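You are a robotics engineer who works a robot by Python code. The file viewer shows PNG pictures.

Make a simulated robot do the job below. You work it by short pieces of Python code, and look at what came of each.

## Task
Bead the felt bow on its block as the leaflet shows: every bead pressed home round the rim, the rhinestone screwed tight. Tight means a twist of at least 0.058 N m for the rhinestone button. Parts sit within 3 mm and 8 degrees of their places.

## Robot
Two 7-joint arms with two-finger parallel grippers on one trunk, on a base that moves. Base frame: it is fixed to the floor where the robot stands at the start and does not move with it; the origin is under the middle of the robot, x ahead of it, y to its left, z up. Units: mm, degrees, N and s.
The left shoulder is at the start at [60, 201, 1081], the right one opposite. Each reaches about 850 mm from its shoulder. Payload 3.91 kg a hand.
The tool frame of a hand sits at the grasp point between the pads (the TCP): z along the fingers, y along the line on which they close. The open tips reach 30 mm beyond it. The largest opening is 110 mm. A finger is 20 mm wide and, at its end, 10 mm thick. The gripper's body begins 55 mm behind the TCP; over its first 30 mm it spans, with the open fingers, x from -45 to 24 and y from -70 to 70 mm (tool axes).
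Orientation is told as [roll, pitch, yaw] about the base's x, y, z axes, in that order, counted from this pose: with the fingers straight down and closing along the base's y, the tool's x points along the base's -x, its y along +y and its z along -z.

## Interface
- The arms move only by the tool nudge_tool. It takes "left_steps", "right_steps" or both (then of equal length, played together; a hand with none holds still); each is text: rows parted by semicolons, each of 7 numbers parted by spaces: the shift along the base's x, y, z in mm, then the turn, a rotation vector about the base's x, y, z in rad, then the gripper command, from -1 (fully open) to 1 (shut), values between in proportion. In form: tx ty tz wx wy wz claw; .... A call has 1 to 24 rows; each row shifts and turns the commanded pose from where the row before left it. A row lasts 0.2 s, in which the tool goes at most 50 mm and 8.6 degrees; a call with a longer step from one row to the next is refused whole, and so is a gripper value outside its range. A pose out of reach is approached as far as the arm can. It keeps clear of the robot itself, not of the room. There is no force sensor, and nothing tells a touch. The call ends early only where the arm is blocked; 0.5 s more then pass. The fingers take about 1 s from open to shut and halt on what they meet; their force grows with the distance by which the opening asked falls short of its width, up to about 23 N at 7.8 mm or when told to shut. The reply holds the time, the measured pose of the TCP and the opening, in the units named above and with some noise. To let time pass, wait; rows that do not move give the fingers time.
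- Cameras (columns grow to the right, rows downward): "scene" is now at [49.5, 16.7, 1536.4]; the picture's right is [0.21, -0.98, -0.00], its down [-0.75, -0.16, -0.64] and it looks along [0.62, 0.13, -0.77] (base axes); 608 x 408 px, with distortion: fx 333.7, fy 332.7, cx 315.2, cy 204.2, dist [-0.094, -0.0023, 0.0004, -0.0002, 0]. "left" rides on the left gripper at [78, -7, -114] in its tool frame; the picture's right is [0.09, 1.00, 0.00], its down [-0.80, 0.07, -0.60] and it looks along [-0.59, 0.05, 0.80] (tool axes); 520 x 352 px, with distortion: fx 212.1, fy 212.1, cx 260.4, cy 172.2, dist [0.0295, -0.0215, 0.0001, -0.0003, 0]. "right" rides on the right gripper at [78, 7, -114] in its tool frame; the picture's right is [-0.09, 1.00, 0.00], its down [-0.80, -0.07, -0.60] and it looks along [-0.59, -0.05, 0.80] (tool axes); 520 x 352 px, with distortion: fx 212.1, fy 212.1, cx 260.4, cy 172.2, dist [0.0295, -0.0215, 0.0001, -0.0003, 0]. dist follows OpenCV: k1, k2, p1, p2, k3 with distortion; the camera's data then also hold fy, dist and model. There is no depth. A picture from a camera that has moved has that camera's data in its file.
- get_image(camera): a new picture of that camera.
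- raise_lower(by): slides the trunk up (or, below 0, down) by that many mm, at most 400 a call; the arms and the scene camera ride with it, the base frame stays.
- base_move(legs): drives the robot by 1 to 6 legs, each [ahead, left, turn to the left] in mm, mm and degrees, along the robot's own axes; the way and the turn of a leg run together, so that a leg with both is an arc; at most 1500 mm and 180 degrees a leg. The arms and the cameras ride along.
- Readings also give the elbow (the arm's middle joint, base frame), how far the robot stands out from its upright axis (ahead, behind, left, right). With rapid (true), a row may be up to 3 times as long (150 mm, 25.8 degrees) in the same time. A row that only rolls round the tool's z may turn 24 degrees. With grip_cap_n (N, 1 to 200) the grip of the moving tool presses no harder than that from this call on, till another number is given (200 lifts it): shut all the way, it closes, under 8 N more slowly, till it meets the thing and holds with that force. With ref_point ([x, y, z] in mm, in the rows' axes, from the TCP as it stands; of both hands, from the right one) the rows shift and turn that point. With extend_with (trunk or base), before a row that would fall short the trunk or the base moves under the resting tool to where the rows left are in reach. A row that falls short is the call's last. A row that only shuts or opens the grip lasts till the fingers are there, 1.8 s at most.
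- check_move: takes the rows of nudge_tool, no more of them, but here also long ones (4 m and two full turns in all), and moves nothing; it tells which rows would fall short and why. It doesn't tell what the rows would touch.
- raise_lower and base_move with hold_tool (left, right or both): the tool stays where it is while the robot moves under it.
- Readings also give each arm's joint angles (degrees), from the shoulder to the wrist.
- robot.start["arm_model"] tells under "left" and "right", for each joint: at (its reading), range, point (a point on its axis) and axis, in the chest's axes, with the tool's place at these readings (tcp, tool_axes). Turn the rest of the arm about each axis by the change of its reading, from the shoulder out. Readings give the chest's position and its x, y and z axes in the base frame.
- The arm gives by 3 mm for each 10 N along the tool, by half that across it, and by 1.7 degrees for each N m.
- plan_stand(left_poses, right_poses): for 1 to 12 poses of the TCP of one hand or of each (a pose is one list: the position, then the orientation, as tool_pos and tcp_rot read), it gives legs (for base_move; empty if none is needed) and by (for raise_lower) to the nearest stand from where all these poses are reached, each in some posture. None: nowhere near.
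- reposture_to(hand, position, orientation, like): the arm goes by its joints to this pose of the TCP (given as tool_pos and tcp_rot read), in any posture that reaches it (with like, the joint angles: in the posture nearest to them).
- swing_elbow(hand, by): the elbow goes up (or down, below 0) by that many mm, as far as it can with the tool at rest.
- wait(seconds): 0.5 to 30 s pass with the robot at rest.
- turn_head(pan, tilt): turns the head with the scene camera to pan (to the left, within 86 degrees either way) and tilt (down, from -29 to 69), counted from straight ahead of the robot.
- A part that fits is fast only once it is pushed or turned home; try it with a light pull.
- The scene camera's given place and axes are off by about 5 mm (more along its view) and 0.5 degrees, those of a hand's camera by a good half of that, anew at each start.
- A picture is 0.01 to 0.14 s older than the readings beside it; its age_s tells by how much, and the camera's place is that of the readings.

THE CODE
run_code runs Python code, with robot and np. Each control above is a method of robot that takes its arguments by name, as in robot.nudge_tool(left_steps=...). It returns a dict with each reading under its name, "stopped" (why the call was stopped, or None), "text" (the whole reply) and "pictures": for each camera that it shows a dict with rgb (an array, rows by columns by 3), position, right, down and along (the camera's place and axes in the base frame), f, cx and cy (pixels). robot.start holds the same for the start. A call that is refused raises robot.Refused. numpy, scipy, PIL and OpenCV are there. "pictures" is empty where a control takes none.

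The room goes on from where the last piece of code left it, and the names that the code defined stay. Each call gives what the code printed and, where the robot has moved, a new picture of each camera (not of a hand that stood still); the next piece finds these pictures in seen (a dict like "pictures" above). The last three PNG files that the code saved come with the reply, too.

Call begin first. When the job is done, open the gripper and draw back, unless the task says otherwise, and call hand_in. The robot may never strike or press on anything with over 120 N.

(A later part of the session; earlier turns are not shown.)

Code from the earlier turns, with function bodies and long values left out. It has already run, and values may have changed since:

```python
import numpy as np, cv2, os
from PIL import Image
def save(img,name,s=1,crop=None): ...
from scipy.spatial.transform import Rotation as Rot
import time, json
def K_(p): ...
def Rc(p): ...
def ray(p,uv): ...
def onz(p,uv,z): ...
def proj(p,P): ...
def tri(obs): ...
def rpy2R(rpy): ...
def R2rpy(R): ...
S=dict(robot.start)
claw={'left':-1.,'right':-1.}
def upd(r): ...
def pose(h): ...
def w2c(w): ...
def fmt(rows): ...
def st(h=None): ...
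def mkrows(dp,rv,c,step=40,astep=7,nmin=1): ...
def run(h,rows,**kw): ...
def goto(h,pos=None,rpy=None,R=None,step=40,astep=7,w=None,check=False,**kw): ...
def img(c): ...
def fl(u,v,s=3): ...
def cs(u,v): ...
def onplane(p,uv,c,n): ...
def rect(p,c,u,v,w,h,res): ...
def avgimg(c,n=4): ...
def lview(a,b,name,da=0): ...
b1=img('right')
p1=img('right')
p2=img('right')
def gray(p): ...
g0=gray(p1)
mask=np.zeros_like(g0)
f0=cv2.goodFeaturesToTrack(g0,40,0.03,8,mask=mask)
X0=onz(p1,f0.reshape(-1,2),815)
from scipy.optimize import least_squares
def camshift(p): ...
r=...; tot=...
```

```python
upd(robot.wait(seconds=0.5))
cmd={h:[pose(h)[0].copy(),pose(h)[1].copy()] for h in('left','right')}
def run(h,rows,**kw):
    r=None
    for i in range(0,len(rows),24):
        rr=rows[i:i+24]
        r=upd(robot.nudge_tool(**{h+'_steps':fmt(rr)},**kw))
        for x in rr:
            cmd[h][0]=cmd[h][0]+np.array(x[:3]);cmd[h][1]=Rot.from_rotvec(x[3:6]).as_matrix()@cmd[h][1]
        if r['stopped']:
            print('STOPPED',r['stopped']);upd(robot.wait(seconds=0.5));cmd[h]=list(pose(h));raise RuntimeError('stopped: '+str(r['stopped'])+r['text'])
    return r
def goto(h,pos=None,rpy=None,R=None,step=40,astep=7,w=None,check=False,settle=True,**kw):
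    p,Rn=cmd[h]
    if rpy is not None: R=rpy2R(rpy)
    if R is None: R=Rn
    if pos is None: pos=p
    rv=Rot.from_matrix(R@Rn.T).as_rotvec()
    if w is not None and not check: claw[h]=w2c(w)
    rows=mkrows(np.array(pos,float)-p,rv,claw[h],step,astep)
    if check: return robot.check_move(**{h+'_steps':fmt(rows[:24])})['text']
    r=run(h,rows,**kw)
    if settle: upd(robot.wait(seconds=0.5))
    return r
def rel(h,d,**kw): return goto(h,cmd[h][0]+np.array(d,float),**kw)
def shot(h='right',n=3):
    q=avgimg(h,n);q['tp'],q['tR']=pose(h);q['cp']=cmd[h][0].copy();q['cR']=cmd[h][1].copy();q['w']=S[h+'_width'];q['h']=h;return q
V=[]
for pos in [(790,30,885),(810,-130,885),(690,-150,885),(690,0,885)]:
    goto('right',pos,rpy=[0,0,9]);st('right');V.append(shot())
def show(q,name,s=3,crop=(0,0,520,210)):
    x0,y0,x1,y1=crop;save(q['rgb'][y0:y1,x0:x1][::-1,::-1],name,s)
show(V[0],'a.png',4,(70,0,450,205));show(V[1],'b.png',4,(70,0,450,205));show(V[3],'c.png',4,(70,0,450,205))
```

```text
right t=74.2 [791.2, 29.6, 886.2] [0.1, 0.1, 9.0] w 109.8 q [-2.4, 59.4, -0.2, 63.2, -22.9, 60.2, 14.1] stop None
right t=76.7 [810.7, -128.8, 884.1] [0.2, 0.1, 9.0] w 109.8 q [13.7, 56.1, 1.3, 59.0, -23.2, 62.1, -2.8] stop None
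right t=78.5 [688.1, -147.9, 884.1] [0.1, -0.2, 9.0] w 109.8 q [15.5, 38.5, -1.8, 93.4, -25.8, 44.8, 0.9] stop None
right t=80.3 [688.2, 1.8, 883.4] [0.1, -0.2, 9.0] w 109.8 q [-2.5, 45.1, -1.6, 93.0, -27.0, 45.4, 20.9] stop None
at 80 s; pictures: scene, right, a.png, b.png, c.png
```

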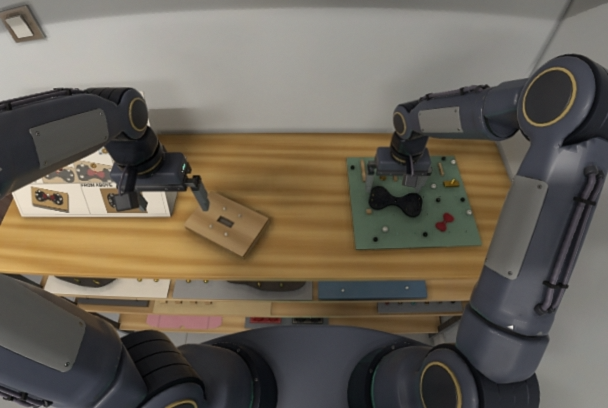

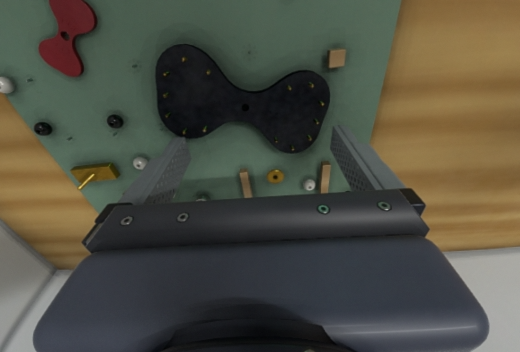

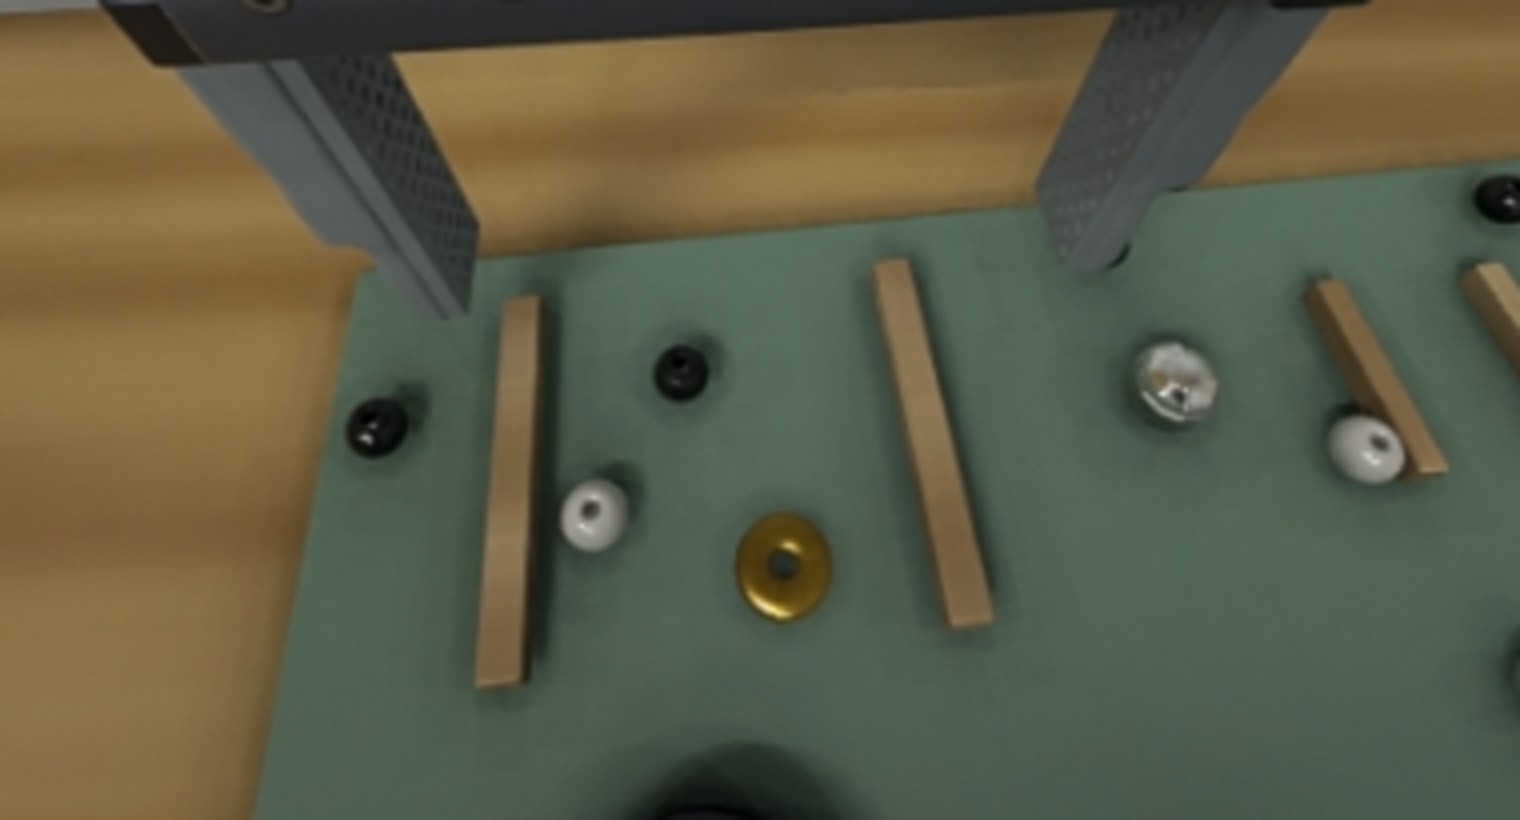

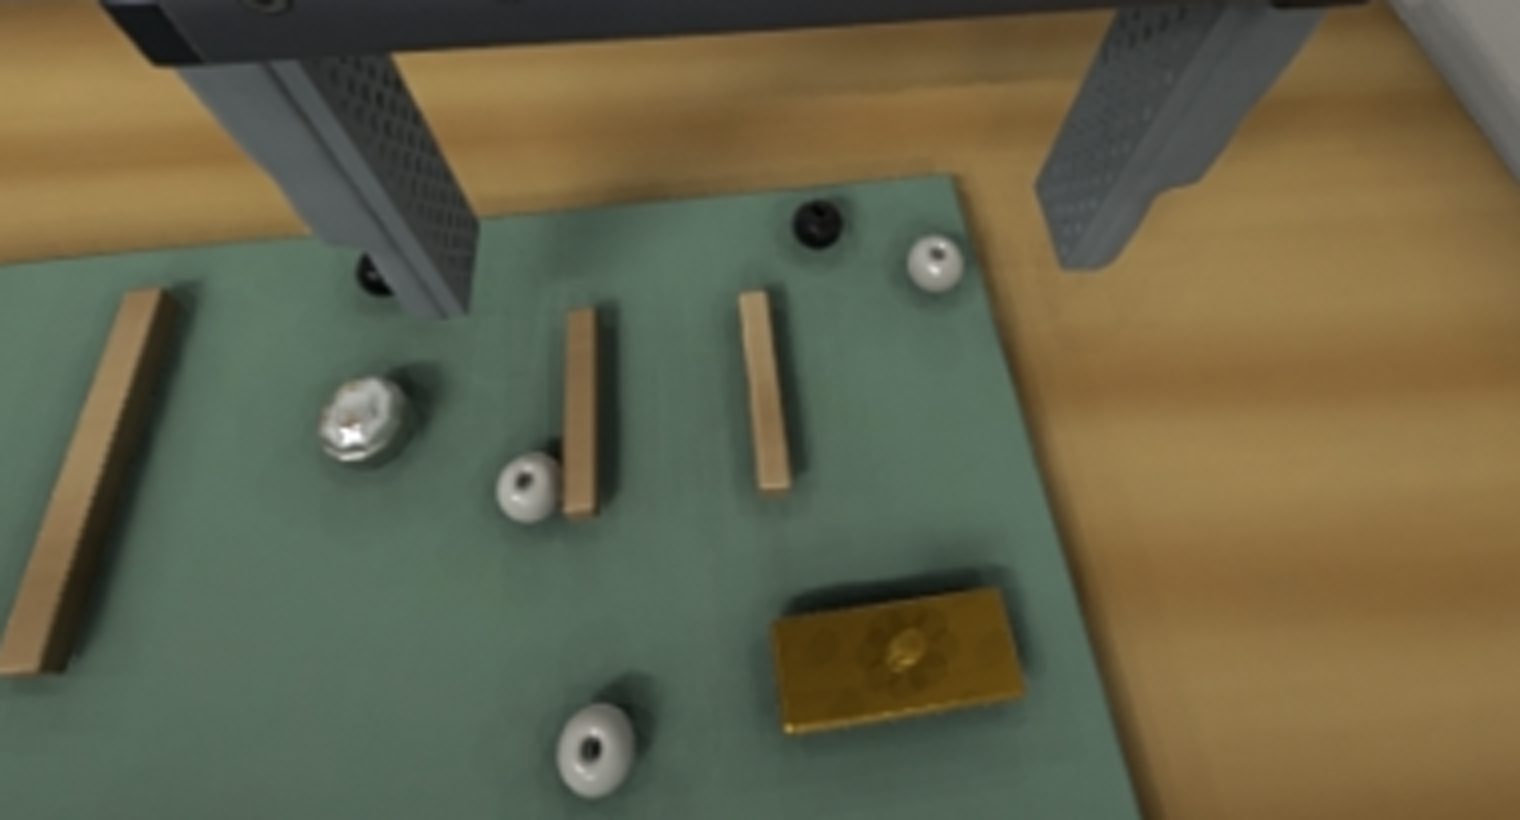

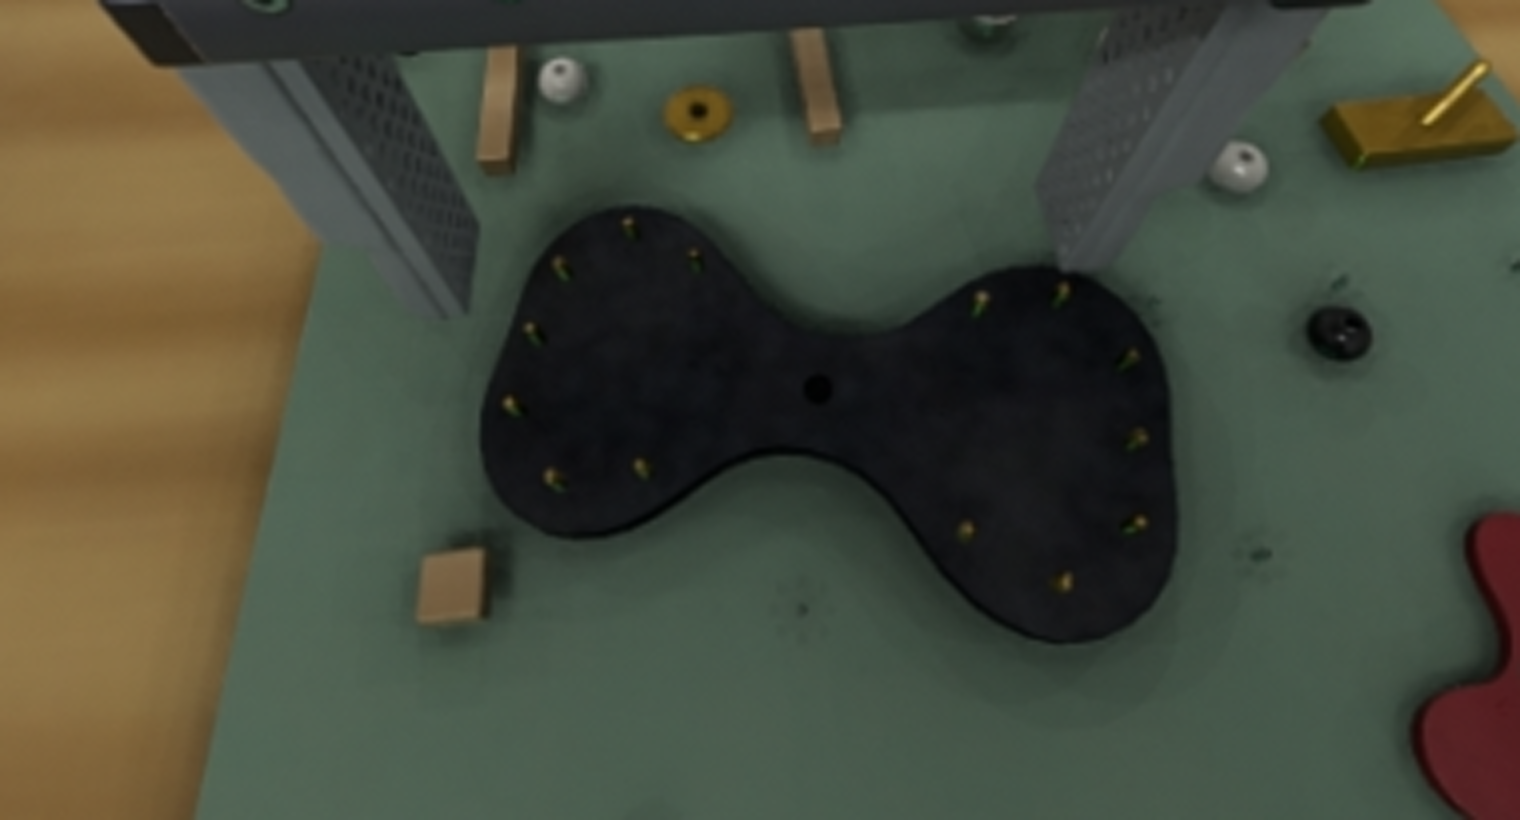

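```python
for pos in [(600,-150,900),(590,10,900),(740,-60,990),(650,-60,990)]:
    goto('right',pos,rpy=[0,0,9]);V.append(shot())
EX=np.array([0,-1.,0]);EY=np.array([1.,0,0])
def ortho(q,c,w,h,res,grid=0,name=None):
    im=rect(q,np.array(c,float),EX,EY,w,h,res)
    if grid:
        for x in np.arange(np.ceil((c[0]-h/2)/grid)*grid,c[0]+h/2,grid):
            v=int((h/2-(x-c[0]))*res);cv2.line(im,(0,v),(12,v),(255,255,0),1);cv2.putText(im,'%d'%x,(14,v+4),0,0.45,(255,255,0),1)
        for y in np.arange(np.ceil((c[1]-w/2)/grid)*grid,c[1]+w/2,grid):
            u=int((w/2-(y-c[1]))*res);cv2.line(im,(u,0),(u,12),(255,255,0),1);cv2.putText(im,'%d'%y,(u-12,26),0,0.45,(255,255,0),1)
    if name: Image.fromarray(im).save(name)
    return im
ortho(V[-2],(720,-50,818),400,360,3,50,'a.png');ortho(V[-1],(680,-50,818),400,360,3,50,'b.png');pass
```

```text
at 88 s; pictures: scene, right, a.png, b.png
```

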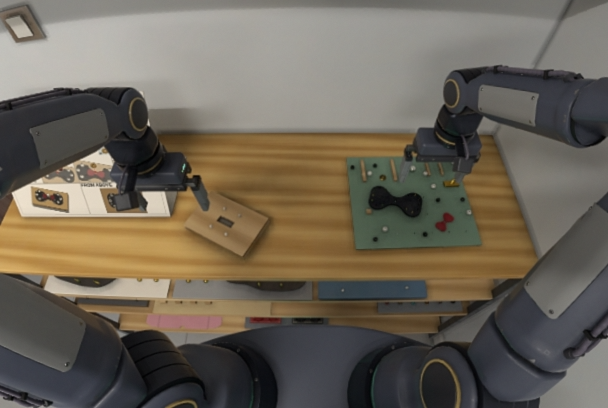

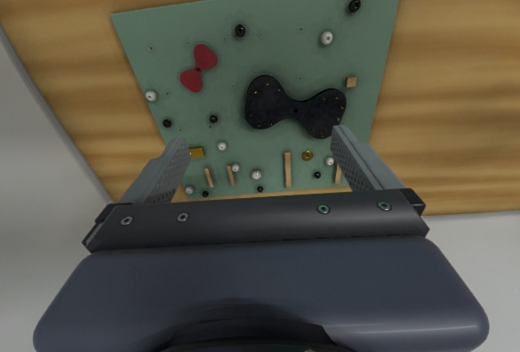

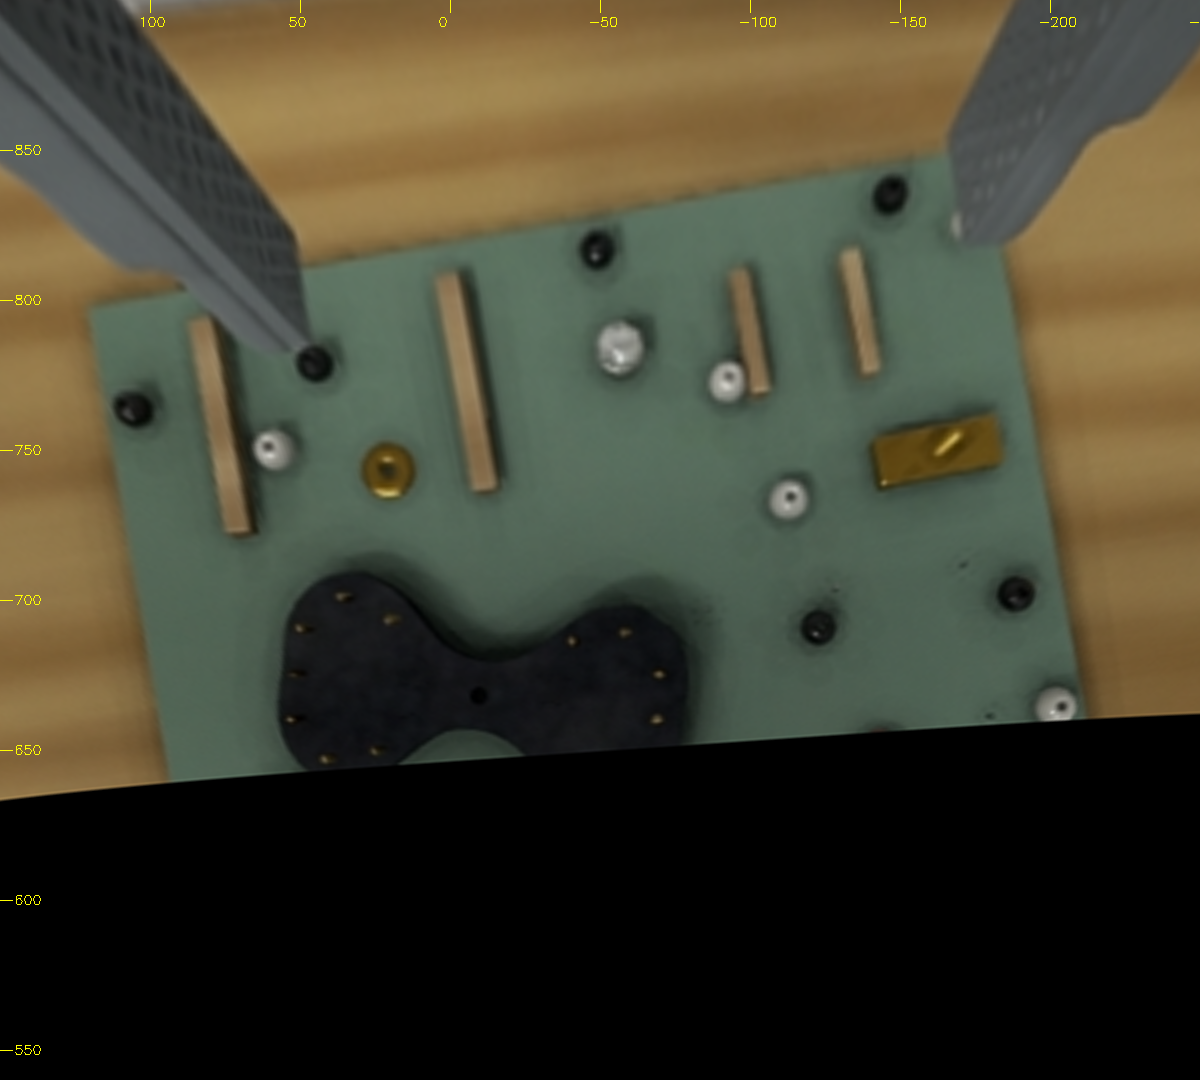

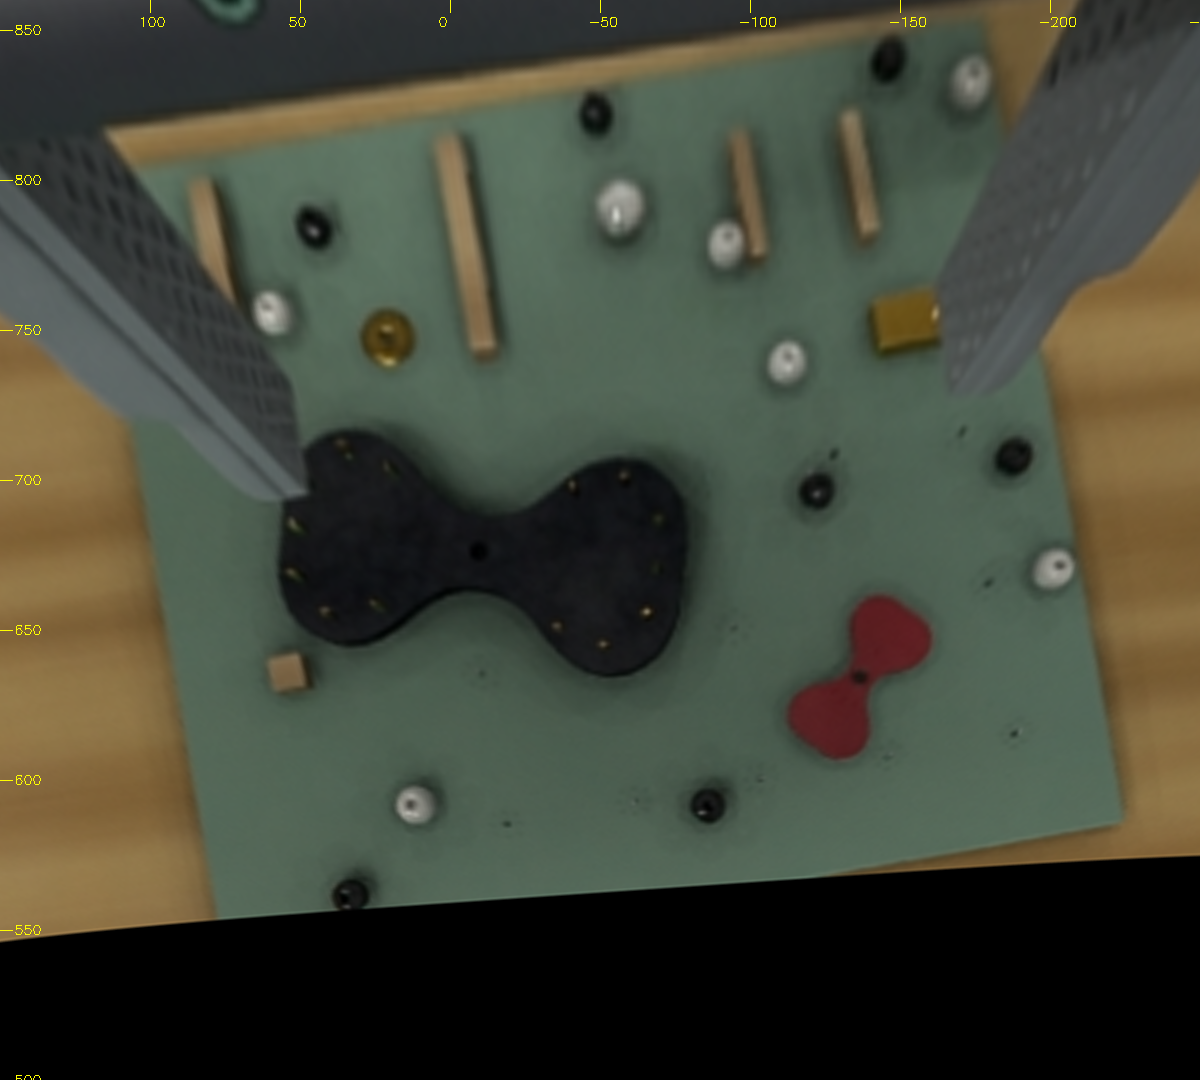

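```python
CP=np.array([78.,7,-114])
vd=np.array([-np.sin(np.radians(22)),0,np.cos(np.radians(22))])
def viewpose(T,rpy,d):
    R=rpy2R(rpy); return np.array(T,float)-R@(vd*d+CP)
plan=[((740,-60,815),(0,0,-35),260),((740,-60,815),(0,0,-70),260),((700,-60,815),(0,0,-100),250),((720,-70,815),(0,20,-70),260),((720,-70,815),(0,-25,-50),260),
((740,-100,815),(25,0,0),270),((760,-60,815),(0,-25,9),260),((700,-60,815),(0,20,9),270),((720,-40,815),(-25,0,9),270),
((740,-60,815),(0,0,50),260),((740,-60,815),(0,-25,60),260),((720,-60,815),(0,0,95),260),((700,-60,815),(0,20,95),260),((700,-60,815),(0,0,135),260),((700,-60,815),(20,0,60),270),((680,-60,815),(-20,-15,30),280)]
for T,rpy,d in plan:
    pos=viewpose(T,rpy,d)
    t=goto('right',pos,rpy=rpy,check=True)
    if 'every row' not in t: print('skip',rpy,pos,t[:150]);continue
    goto('right',pos,rpy=rpy);V.append(shot());print(rpy,pos,S['right_tool_pos'],S['right_tcp_rot'],S['right_joint angles'],S['chest position'][2])
print(len(V))
```

```text
(0, 0, -35) [720.1  -54.61 942.07] [719.8, -53.9, 941.4] [-0.2, -0.4, -34.8] [-3.5, 40.1, -9.7, 85.4, -17.3, 54.5, 49.7] 1079.6
(0, 0, -70) [726.79 -44.17 942.07] [726.1, -43.0, 942.9] [0.1, -0.3, -69.9] [-8.7, 41.9, -16.3, 83.7, -11.7, 54.7, 81.9] 1079.4
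(0, 0, -100) [695.82 -43.37 932.8 ] [696.5, -42.2, 932.7] [-0.2, -0.4, -99.7] [-15.1, 40.7, -24.5, 91.2, -6.0, 49.7, 108.6] 1079.4
(0, 20, -70) [722.05 -96.1  941.04] [721.4, -95.5, 940.0] [-0.1, 19.9, -70.1] [11.0, 41.5, -7.3, 77.1, 3.5, 65.2, 61.4] 1079.4
(0, -25, -50) [668.82 -19.89 921.96] [669.9, -18.2, 922.1] [0.0, -25.0, -50.0] [-35.4, 44.3, -33.1, 106.8, -38.7, 34.1, 100.4] 1081.8
(25, 0, 0) [ 716.86 -163.96  935.61] [715.4, -164.6, 937.3] [25.0, -0.1, -0.1] [37.8, 39.2, 18.5, 79.2, -6.6, 61.4, -12.2] 1080.7
(0, -25, 9) [690.69 -78.06 921.96] [691.4, -76.3, 922.6] [-0.3, -25.1, 9.3] [0.2, 29.4, -10.7, 113.2, -44.4, 13.0, 28.1] 1080.7
(0, 20, 9) [725.67 -63.02 951.03] [726.7, -63.1, 950.8] [-0.3, 19.7, 9.1] [5.6, 50.9, 3.8, 64.2, -23.2, 85.5, 6.6] 1080.6
(-25, 0, 9) [689.12   7.02 941.52] [690.8, 7.1, 943.2] [-25.1, -0.2, 9.2] [-16.9, 46.5, -4.5, 89.3, -45.7, 65.2, 40.7] 1080.6
(0, 0, 50) [732.89 -79.36 942.07] [734.3, -79.4, 943.7] [0.1, -0.5, 49.9] [14.4, 40.9, 13.1, 82.1, -33.0, 60.1, -28.4] 1080.6
(0, -25, 60) [ 710.42 -125.23  921.96] [708.8, -124.7, 922.1] [0.1, -25.1, 59.8] [43.6, 36.1, 29.5, 95.5, -18.5, 38.7, -61.8] 1081.0
(0, 0, 95) [728.66 -78.71 942.07] [728.3, -78.2, 941.6] [-0.1, -0.2, 95.2] [20.5, 41.5, 22.9, 83.6, -40.0, 62.4, -68.8] 1081.0
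(0, 20, 95) [704.77 -34.25 941.04] [704.3, -31.5, 941.3] [-0.1, 19.5, 95.0] [2.2, 44.4, 14.1, 88.2, -53.4, 69.2, -47.8] 1081.2
(0, 0, 135) [718.67 -68.77 942.07] [717.7, -68.4, 941.9] [-0.2, -0.4, 135.2] [23.9, 42.1, 29.7, 85.9, -44.5, 63.8, -104.2] 1081.4
(20, 0, 60) [ 734.51 -106.65  940.72] [733.2, -105.9, 941.0] [20.2, -0.4, 60.3] [22.4, 50.3, 18.7, 63.3, -23.2, 83.6, -51.4] 1081.3
(-20, -15, 30) [604.69 -53.57 942.52] [604.7, -53.7, 942.8] [-20.1, -15.1, 30.4] [-14.6, 22.9, -9.7, 127.6, -74.7, 31.7, 50.0] 1080.3
24
at 126 s; pictures: scene, right
```

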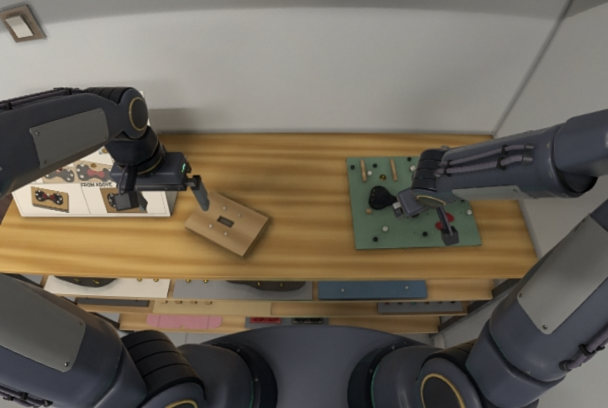

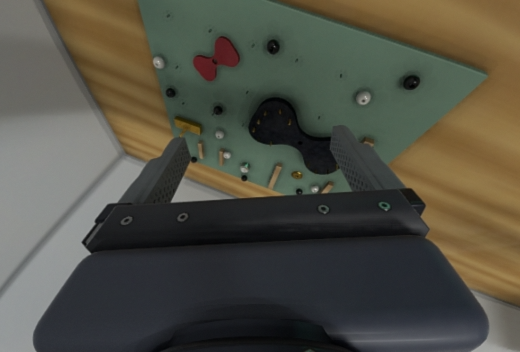

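```python
from scipy import ndimage as ndi
sat=np.max([cv2.cvtColor(v['rgb'],cv2.COLOR_RGB2HSV)[...,1].astype(float)*(v['rgb'][...,1].astype(int)>v['rgb'][...,2].astype(int)+4) for v in V],0)
gm=np.zeros((352,520),np.uint8)
cv2.fillPoly(gm,[np.array([(171,136),(187,136),(193,157),(174,201),(352,192),(329,149),(331,124),(348,124),(359,140),(372,142),(403,187),(416,188),(431,220),(430,237),(470,285),(492,330),(492,352),(30,352),(32,325),(80,255),(80,240),(97,208),(115,202),(149,158),(161,154)])],1)
GM=gm.astype(bool)
def vpatch(q,X,half,n=81):
    o=np.array(q['position']);d=X-o;D=np.linalg.norm(d);d=d/D
    e1=np.cross(d,q['down']);e1=-e1/np.linalg.norm(e1);e2=np.cross(d,e1)
    t=np.linspace(-half,half,n)
    G=X+t[None,:,None]*e1+t[:,None,None]*e2
    uv=proj(q,G.reshape(-1,3)).reshape(n,n,2).astype(np.float32)
    return cv2.remap(q['rgb'].astype(np.float32),uv[...,0],uv[...,1],cv2.INTER_CUBIC),uv,e1,e2
def samp(im,uv):
    uv=np.asarray(uv,np.float32);sh=uv.shape[:-1];u=uv.reshape(sh[0],-1,2) if uv.ndim>2 else uv.reshape(1,-1,2)
    if im.ndim==2: return ndi.map_coordinates(im,[uv[...,1],uv[...,0]],order=3,mode='nearest')
    return np.stack([ndi.map_coordinates(im[...,k].astype(np.float32),[uv[...,1],uv[...,0]],order=3,mode='nearest') for k in range(im.shape[2])],-1)
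def fitsphere(q,X,r,white,mask=None,search=4.):
    if mask is None: mask=GM
    X=np.array(X,float)
    if (X-q['position'])@q['along']<50: return None
    P,uv,e1,e2=vpatch(q,X,14,113)
    c=uv[56,56]
    if not(8<c[0]<512 and 8<c[1]<344) or mask[int(c[1]),int(c[0])]: return None
    ch=(P[...,0]+P[...,2])/2 if white else -P[...,1]
    yy,xx=np.mgrid[-56:57,-56:57]*0.25;rr=np.hypot(xx,yy)
    k=(rr<r-0.3).astype(np.float32);k/=k.sum();k2=((rr>r+0.3)&(rr<r+2)).astype(np.float32);k2/=k2.sum()
    sc=cv2.filter2D(ch,-1,k-k2,borderType=cv2.BORDER_REPLICATE);sc[rr>search]=-1e9
    i,j=np.unravel_index(sc.argmax(),sc.shape);cx,cy=xx[i,j],yy[i,j]
    X1=X+cx*e1+cy*e2
    th=np.linspace(0,2*np.pi,48,endpoint=False);rs=np.arange(r-2.0,r+2.01,0.1)
    for it in range(2):
        G=X1+rs[None,:,None]*(np.cos(th)[:,None,None]*e1+np.sin(th)[:,None,None]*e2)
        u=proj(q,G.reshape(-1,3)).reshape(len(th),len(rs),2)
        if u[...,0].min()<1 or u[...,0].max()>518 or u[...,1].min()<1 or u[...,1].max()>350: return None
        if mask[u[...,1].round().astype(int),u[...,0].round().astype(int)].any(): return None
        x0,y0=np.maximum(u.reshape(-1,2).min(0).astype(int)-4,0);x1,y1=u.reshape(-1,2).max(0).astype(int)+6
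        I=samp(q['rgb'][y0:y1,x0:x1],u-[x0,y0]);pr=(I[...,0]+I[...,2])/2 if white else -I[...,1]
        g=-ndi.gaussian_filter1d(pr,2,axis=1,order=1,mode='nearest')
        m=g.argmax(1);ok=(m>1)&(m<len(rs)-2);re=rs[m];
        if ok.sum()<25: return None
        px=re*np.cos(th);py=re*np.sin(th)
        o=least_squares(lambda x:(np.hypot(px-x[0],py-x[1])-x[2])[ok],[0,0,r],loss='soft_l1',f_scale=0.15)
        X1=X1+o.x[0]*e1+o.x[1]*e2
    D=np.linalg.norm(X1-q['position'])
    return dict(uv=proj(q,X1),ang=o.x[2]/D,r=o.x[2],rms=np.sqrt(np.mean(o.fun**2)))
BK=[(763,105),(779,45),(817,-49),(835,-146),(702,-188),(691,-122),(587,-86),(558,33)]
WH=[(750,59),(773,-92),(734,-113),(827,-173),(665,-202),(588,11)]
B0=np.array([(x,y,816.) for x,y in BK+WH])
def collect(Vs,B):
    obs=[]
    for i,q in enumerate(Vs):
        for j,X in enumerate(B):
            f=fitsphere(q,X,5.8 if j<8 else 6.3,j>=8,search=6)
            if f and f['rms']<0.45: obs.append((i,j,f['uv'],f['ang'],f['rms']))
    return obs
t0=time.time();obs=collect(V,B0);print(len(obs),time.time()-t0)
for j in range(14):
    o=[x for x in obs if x[1]==j];X,e=tri([(V[x[0]],x[2]) for x in o]);print(j,len(o),X,np.std(e,0),np.median([x[3]*np.linalg.norm(X-V[x[0]]['position']) for x in o]).round(2),np.median([x[4] for x in o]).round(2))
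```

```text
127 6.274706840515137
0 6 [759.2   99.59 828.46] [1.12 0.78] 5.54 0.11
1 11 [773.32  41.4  829.32] [1.28 1.16] 5.5 0.12
2 10 [809.38 -48.68 830.18] [1.04 0.93] 5.37 0.15
3 10 [ 828.04 -141.91  829.55] [0.69 1.09] 5.47 0.13
4 12 [ 699.45 -182.12  829.78] [1.57 1.13] 5.51 0.13
5 17 [ 689.16 -118.85  829.82] [1.06 1.05] 5.5 0.13
6 7 [588.87 -83.96 830.02] [0.75 1.29] 5.49 0.12
7 5 [560.    29.83 828.3 ] [0.54 1.25] 5.56 0.13
8 3 [745.47  54.58 829.71] [0.78 0.4 ] 5.7 0.31
9 12 [766.56 -89.88 831.53] [1.21 1.03] 5.51 0.22
10 16 [ 729.96 -109.63  829.91] [1.14 1.19] 5.7 0.25
11 5 [ 819.   -166.85  831.37] [1.26 0.41] 5.64 0.18
12 9 [ 663.78 -195.18  830.43] [0.96 1.02] 5.73 0.17
13 4 [588.84   8.74 830.78] [0.87 1.72] 5.77 0.15
at 126 s; pictures: none, as the robot has not moved
```

```python
B1=np.array([tri([(V[x[0]],x[2]) for x in obs if x[1]==j])[0] for j in range(14)]);B1[:,2]=830
def collect(Vs,B,search=4):
    obs=[]
    for i,q in enumerate(Vs):
        for j,X in enumerate(B):
            f=fitsphere(q,X,5.6,j>=8,search=search)
            if f and f['rms']<0.4: obs.append((i,j,f['uv'],f['ang'],f['rms']))
    return obs
obs=collect(V,B1);print(len(obs))
# nominal mount
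Rn=np.mean([Rc(v)@v['tR'] for v in V],0);u_,_,vt_=np.linalg.svd(Rn);Rn=u_@vt_
pn=np.array([v['tR'].T@(v['position']-v['tp']) for v in V]);print(pn.mean(0),pn.std(0));pn=pn.mean(0);print(Rn)
def mkcam(q,tp,tR,Rm,pm):
    c=dict(q);M=Rm@tR.T;c['right'],c['down'],c['along']=M;c['position']=tp+tR@pm;return c
def tool_from_cam(q):
    tR=Rc(q).T@Rn; return q['position']-tR@pn,tR
from scipy.sparse import lil_matrix
def BA(Vs,obs,B,Rm0,pm0,sp=0.7,sr=0.15,spx=0.2,fixmount=False):
    n=len(Vs);m=len(B);T=[tool_from_cam(v) for v in Vs]
    byv=[[o for o in obs if o[0]==i] for i in range(n)]
    def unpack(x):
        Rm=Rot.from_rotvec(np.radians(x[:3])).as_matrix()@Rm0;pm=pm0+x[3:6]
        d=x[6:6+6*n].reshape(n,6);Bx=B+x[6+6*n:].reshape(m,3)
        cams=[mkcam(Vs[i],T[i][0]+d[i,:3],Rot.from_rotvec(np.radians(d[i,3:])).as_matrix()@T[i][1],Rm,pm) for i in range(n)]
        return Rm,pm,d,Bx,cams
    def res(x):
        Rm,pm,d,Bx,cams=unpack(x);r=[]
        for i in range(n):
            if byv[i]:
                e=(proj(cams[i],Bx[[o[1] for o in byv[i]]])-np.array([o[2] for o in byv[i]])).ravel()/spx
                r.append(np.sign(e)*np.sqrt(2*2*(np.sqrt(1+e*e/2)-1)))
        r.append((d/[sp,sp,sp,sr,sr,sr]).ravel());r.append(x[:6]/(1e-4 if fixmount else np.array([.5,.5,.5,4,4,4])))
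        return np.concatenate(r)
    o=least_squares(res,np.zeros(6+6*n+3*m),method='lm')
    cov=np.linalg.pinv(o.jac.T@o.jac)
    return unpack(o.x),o,np.sqrt(np.diag(cov))
t0=time.time();(Rm,pm,d,B2,cams),o,sd=BA(V,obs,B1,Rn,pn);print(time.time()-t0)
print('mount',o.x[:6],sd[:6]);print(d.std(0));print(B2)
e=np.array([proj(cams[x[0]],B2[x[1]])-x[2] for x in obs]);print(e.std(0))
for j in range(14): print(j,np.median([x[3]*np.linalg.norm(B2[j]-cams[x[0]]['position']) for x in obs if x[1]==j]).round(2),end='; ')
```

```text
138
[  78.94    6.47 -111.59] [1.24 1.12 1.04]
[[-0.09  1.    0.  ]
 [-0.8  -0.07 -0.59]
 [-0.59 -0.05  0.8 ]]
18.427282094955444
mount [ 0.1  -0.3   0.16  1.74  1.32 -3.49] [0.07 0.08 0.1  0.38 0.37 0.82]
[0.59 0.42 0.47 0.05 0.06 0.07]
[[ 757.8   103.04  830.7 ]
 [ 772.81   44.56  830.7 ]
 [ 809.85  -46.3   830.77]
 [ 827.58 -140.47  831.05]
 [ 699.66 -181.47  831.02]
 [ 688.66 -118.27  830.89]
 [ 586.86  -83.69  831.02]
 [ 557.     31.15  831.02]
 [ 744.75   57.25  831.42]
 [ 767.28  -88.53  831.74]
 [ 729.49 -108.37  831.47]
 [ 819.34 -166.42  831.68]
 [ 663.64 -194.12  831.6 ]
 [ 586.77   10.37  830.92]]
[0.07 0.07]
0 5.58; 1 5.54; 2 5.47; 3 5.52; 4 5.56; 5 5.56; 6 5.57; 7 5.6; 8 5.71; 9 5.57; 10 5.67; 11 5.72; 12 5.8; 13 5.84;
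at 126 s; pictures: none, as the robot has not moved
```

```python
for k in ('tp','cp'):
    dd=np.array([v['tR'].T@(c['position']-v[k]) for v,c in zip(V,cams)]);print(k,dd.mean(0),dd.std(0))
    A=np.concatenate([np.c_[v['tR'],np.eye(3)] for v in V]);bb=np.concatenate([c['position']-v[k] for v,c in zip(V,cams)]);x=np.linalg.lstsq(A,bb,rcond=None)[0];print(x,(A@x-bb).std())
A=np.concatenate([np.c_[v['tR'],np.eye(3)] for v in V]);bb=np.concatenate([v['position']-v['tp'] for v in V]);x=np.linalg.lstsq(A,bb,rcond=None)[0];print(x,(A@x-bb).std())
goto('right',[660,60,960],rpy=[0,0,9]);goto('right',[640,220,950],rpy=[0,0,9])
def grip(h,w,n=1,**kw):
    claw[h]=w2c(w);run(h,[[0]*6+[claw[h]]]*n,**kw);upd(robot.wait(seconds=0.5));return S[h+'_width']
F={}
for w in(110,70,40,24,12,0):
    print(w,grip('right',w));F[w]=shot(n=5)
grip('right',110)
def cropz(q,c,hw,hh,s,pts=None):
    x0=int(c[0]-hw);y0=int(c[1]-hh);x0=min(max(x0,0),q['rgb'].shape[1]-2*hw);y0=min(max(y0,0),q['rgb'].shape[0]-2*hh)
    im=cv2.resize(q['rgb'][y0:y0+2*hh,x0:x0+2*hw],None,fx=s,fy=s,interpolation=cv2.INTER_CUBIC)
    if pts is not None:
        for u in np.reshape(pts,(-1,2)):
            cv2.circle(im,(int(round(((u[0]-x0+.5)*s-.5)*16)),int(round(((u[1]-y0+.5)*s-.5)*16))),24,(255,0,0),-1,cv2.LINE_AA,4)
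    return im
Image.fromarray(np.vstack([np.hstack([cropz(F[w],(258,160),50,45,5) for w in ws]) for ws in((40,24),(12,0))])).save('a.png')
Image.fromarray(np.hstack([cropz(F[110],(170,160),35,45,10),cropz(F[110],(352,155),35,45,10)])).save('b.png')
```

```text
tp [  80.69    7.79 -115.09] [1.11 1.02 0.76]
[  79.72    8.21 -117.54   -1.23   -0.92   -2.57] 0.5725316905784275
cp [  80.42    8.16 -115.46] [1.38 1.3  1.18]
[  79.49    8.19 -117.96   -1.3    -0.31   -2.62] 1.066572226937503
[  77.98    6.9  -113.98   -1.22   -0.92   -2.51] 0.8206358716463721
110 109.8
70 70.0
40 40.0
24 23.9
12 11.8
0 0.0
at 140 s; pictures: scene, right, a.png, b.png
```

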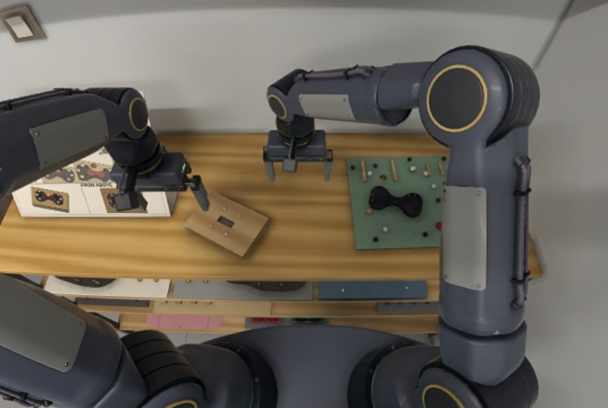

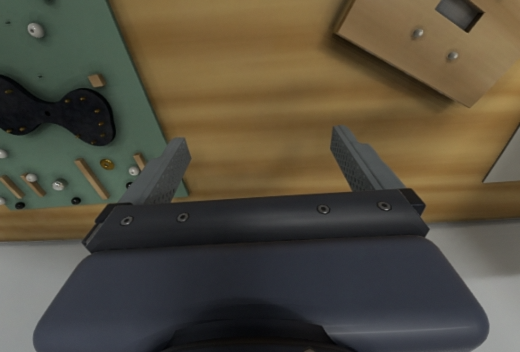

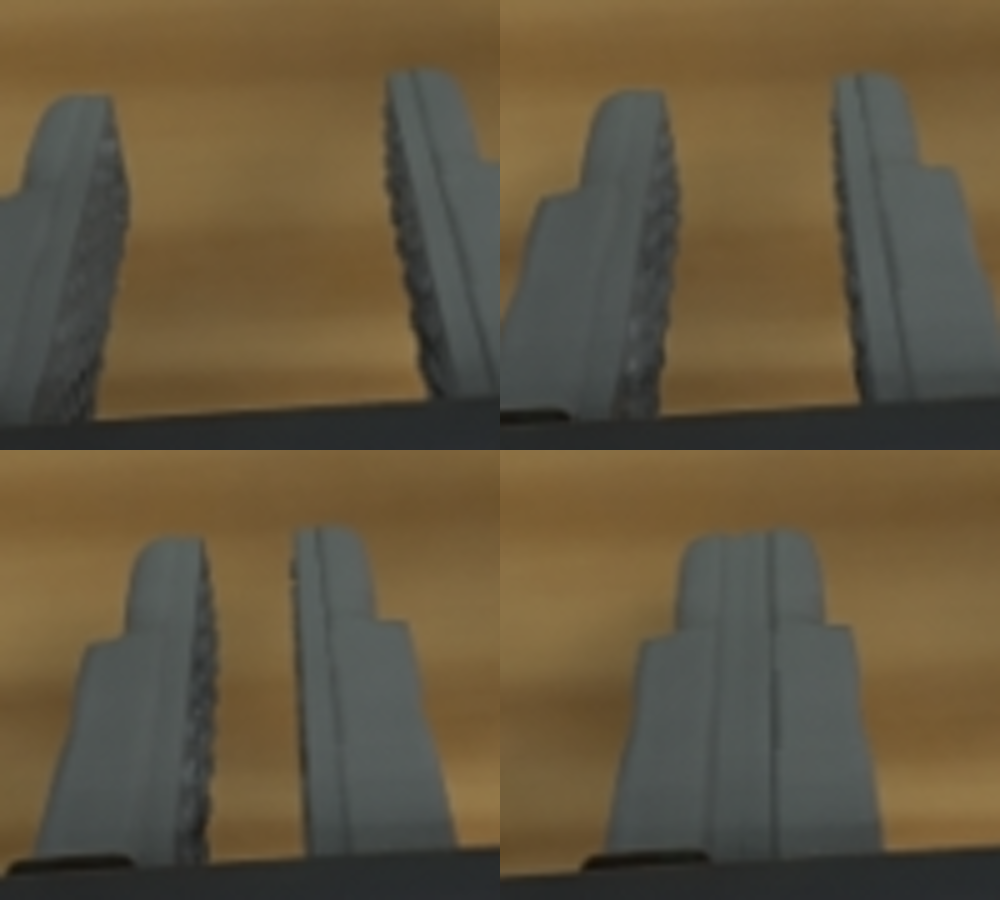

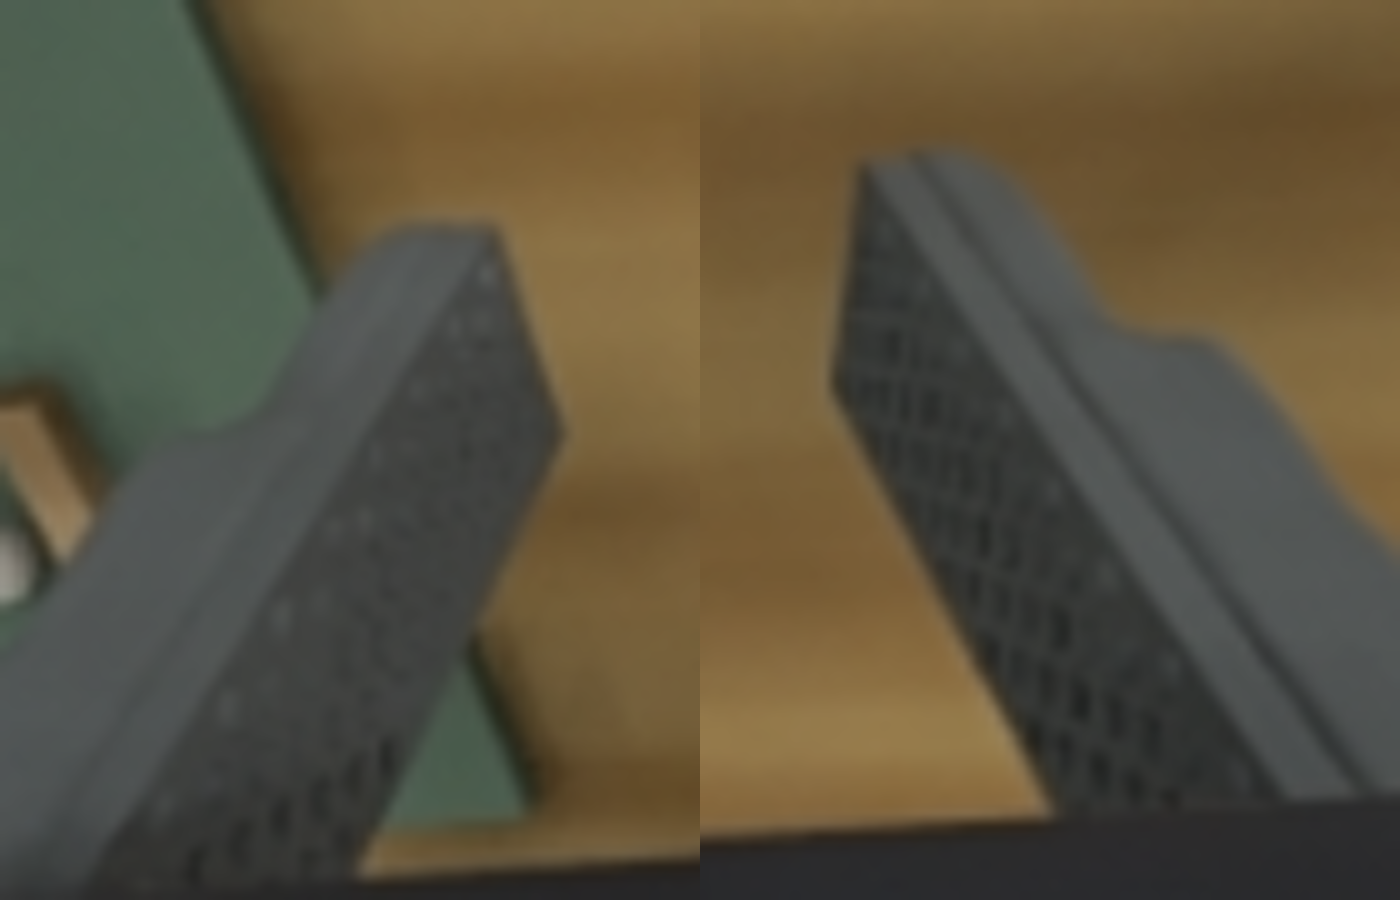

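```python
def tool_from_cam(q): return q['tp'],q['tR']
(Rm,pm,d,B2,cams),o,sd=BA(V,obs,B2+[1.2,.9,2.5],Rm,np.array([79.7,8.2,-117.5]),sp=0.55,sr=0.1)
print('mount',o.x[:6],sd[:6],pm);print(d.std(0));print(B2)
TC=mkcam(V[0],np.zeros(3),np.eye(3),Rm,pm)
for uv,y in[((184.05,137.05),-54.9),((191.15,157.75),-54.9),((332.75,125.75),54.9),((329.65,148.55),54.9)]:
    print(onplane(TC,uv,np.array([0,y,0]),np.array([0,1.,0])), onz(TC,uv,30))
```

```text
mount [ 0.   -0.09 -0.03 -0.09 -0.45  0.26] [0.06 0.07 0.08 0.32 0.31 0.65] [  79.61    7.75 -117.24]
[0.44 0.39 0.45 0.04 0.03 0.05]
[[ 758.83  103.52  833.78]
 [ 773.86   45.3   833.65]
 [ 810.87  -45.4   833.57]
 [ 828.56 -139.37  833.71]
 [ 700.98 -180.35  833.55]
 [ 689.93 -117.28  833.55]
 [ 588.32  -82.78  833.66]
 [ 558.46   31.76  834.07]
 [ 745.91   57.95  834.3 ]
 [ 768.41  -87.56  834.47]
 [ 730.72 -107.38  834.13]
 [ 820.37 -165.29  834.3 ]
 [ 665.   -192.93  834.25]
 [ 588.09   11.06  834.03]]
[ 10.36 -54.9   27.14] [  8.99 -56.14  30.  ]
[ -8.39 -54.9   27.55] [ -9.87 -55.96  30.  ]
[11.01 54.9  25.47] [ 8.83 56.4  30.  ]
[-8.04 54.9  25.7 ] [-10.68  56.32  30.  ]
at 140 s; pictures: none, as the robot has not moved
```

```python
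def cal(q): return mkcam(q,q['tp'],q['tR'],Rm,pm)
def vis(c,X,m=10,mask=None):
    X=np.array(X,float)
    if (X-c['position'])@c['along']<50: return False
    u=proj(c,X)
    if not(m<u[0]<520-m and m<u[1]<352-m): return False
    return not (GM if mask is None else mask)[int(u[1])-m:int(u[1])+m,int(u[0])-m:int(u[0])+m].any()
def upatch(c,X,half,n,pts=None,gain=1.):
    # upright virtual view aimed at X
    X=np.array(X,float);o=np.array(c['position']);d=X-o;d/=np.linalg.norm(d)
    e1=np.cross(d,[0,0,1.]);e1/=np.linalg.norm(e1);e2=np.cross(d,e1)
    t=(np.arange(n)+.5)/n*2*half-half
    G=X+t[None,:,None]*e1+t[:,None,None]*e2
    uv=proj(c,G.reshape(-1,3)).reshape(n,n,2).astype(np.float32)
    im=cv2.remap(c['rgb'],uv[...,0],uv[...,1],cv2.INTER_CUBIC)
    if gain!=1: im=(255*(im/255.)**(1/gain)).astype(np.uint8)
    if pts is not None:
        for P in np.reshape(pts,(-1,3)):
            v=P-o;Q=o+v*((X-o)@d)/(v@d)-X
            cv2.circle(im,(int(((Q@e1+half)/(2*half)*n-.5)*16),int(((Q@e2+half)/(2*half)*n-.5)*16)),20,(255,0,0),-1,cv2.LINE_AA,4)
    return im
def mosaic(ims,nc,name):
    ims=list(ims)
    while len(ims)%nc: ims.append(np.zeros_like(ims[0]))
    Image.fromarray(np.vstack([np.hstack(ims[i:i+nc]) for i in range(0,len(ims),nc)])).save(name)
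def best_obl(X,k,cs=None,m=10):
    cs=cams if cs is None else cs
    L=[]
    for i,c in enumerate(cs):
        if vis(c,X,m):
            v=c['position']-X;D=np.linalg.norm(v);L.append((np.hypot(*v[:2])/D/D,i))
    return [i for _,i in sorted(L)[::-1][:k]]
items={'clip':(750,-158,835),'red':(632,-131,833),'washer':(739,20,831),'rhine':(778,-54,835)}
ims=[]
for k,X in items.items():
    X=np.array(X,float);ids=best_obl(X,4);print(k,ids)
    ims+=[upatch(cams[i],X,36 if k in('clip','red') else 18,300,gain=1.3) for i in ids]
mosaic(ims,4,'a.png')
X=np.array((670,-10,835.));ids=best_obl(X,6,m=20);print(ids)
mosaic([upatch(cams[i],X,75,500,gain=1.6) for i in ids],3,'b.png')
```

```text
clip [14, 18, 2, 3]
red [3, 5, 23, 4]
washer [12, 1, 3, 18]
rhine [14, 18, 12, 0]
[14, 2, 12, 23, 13, 22]
at 140 s; pictures: a.png, b.png
```

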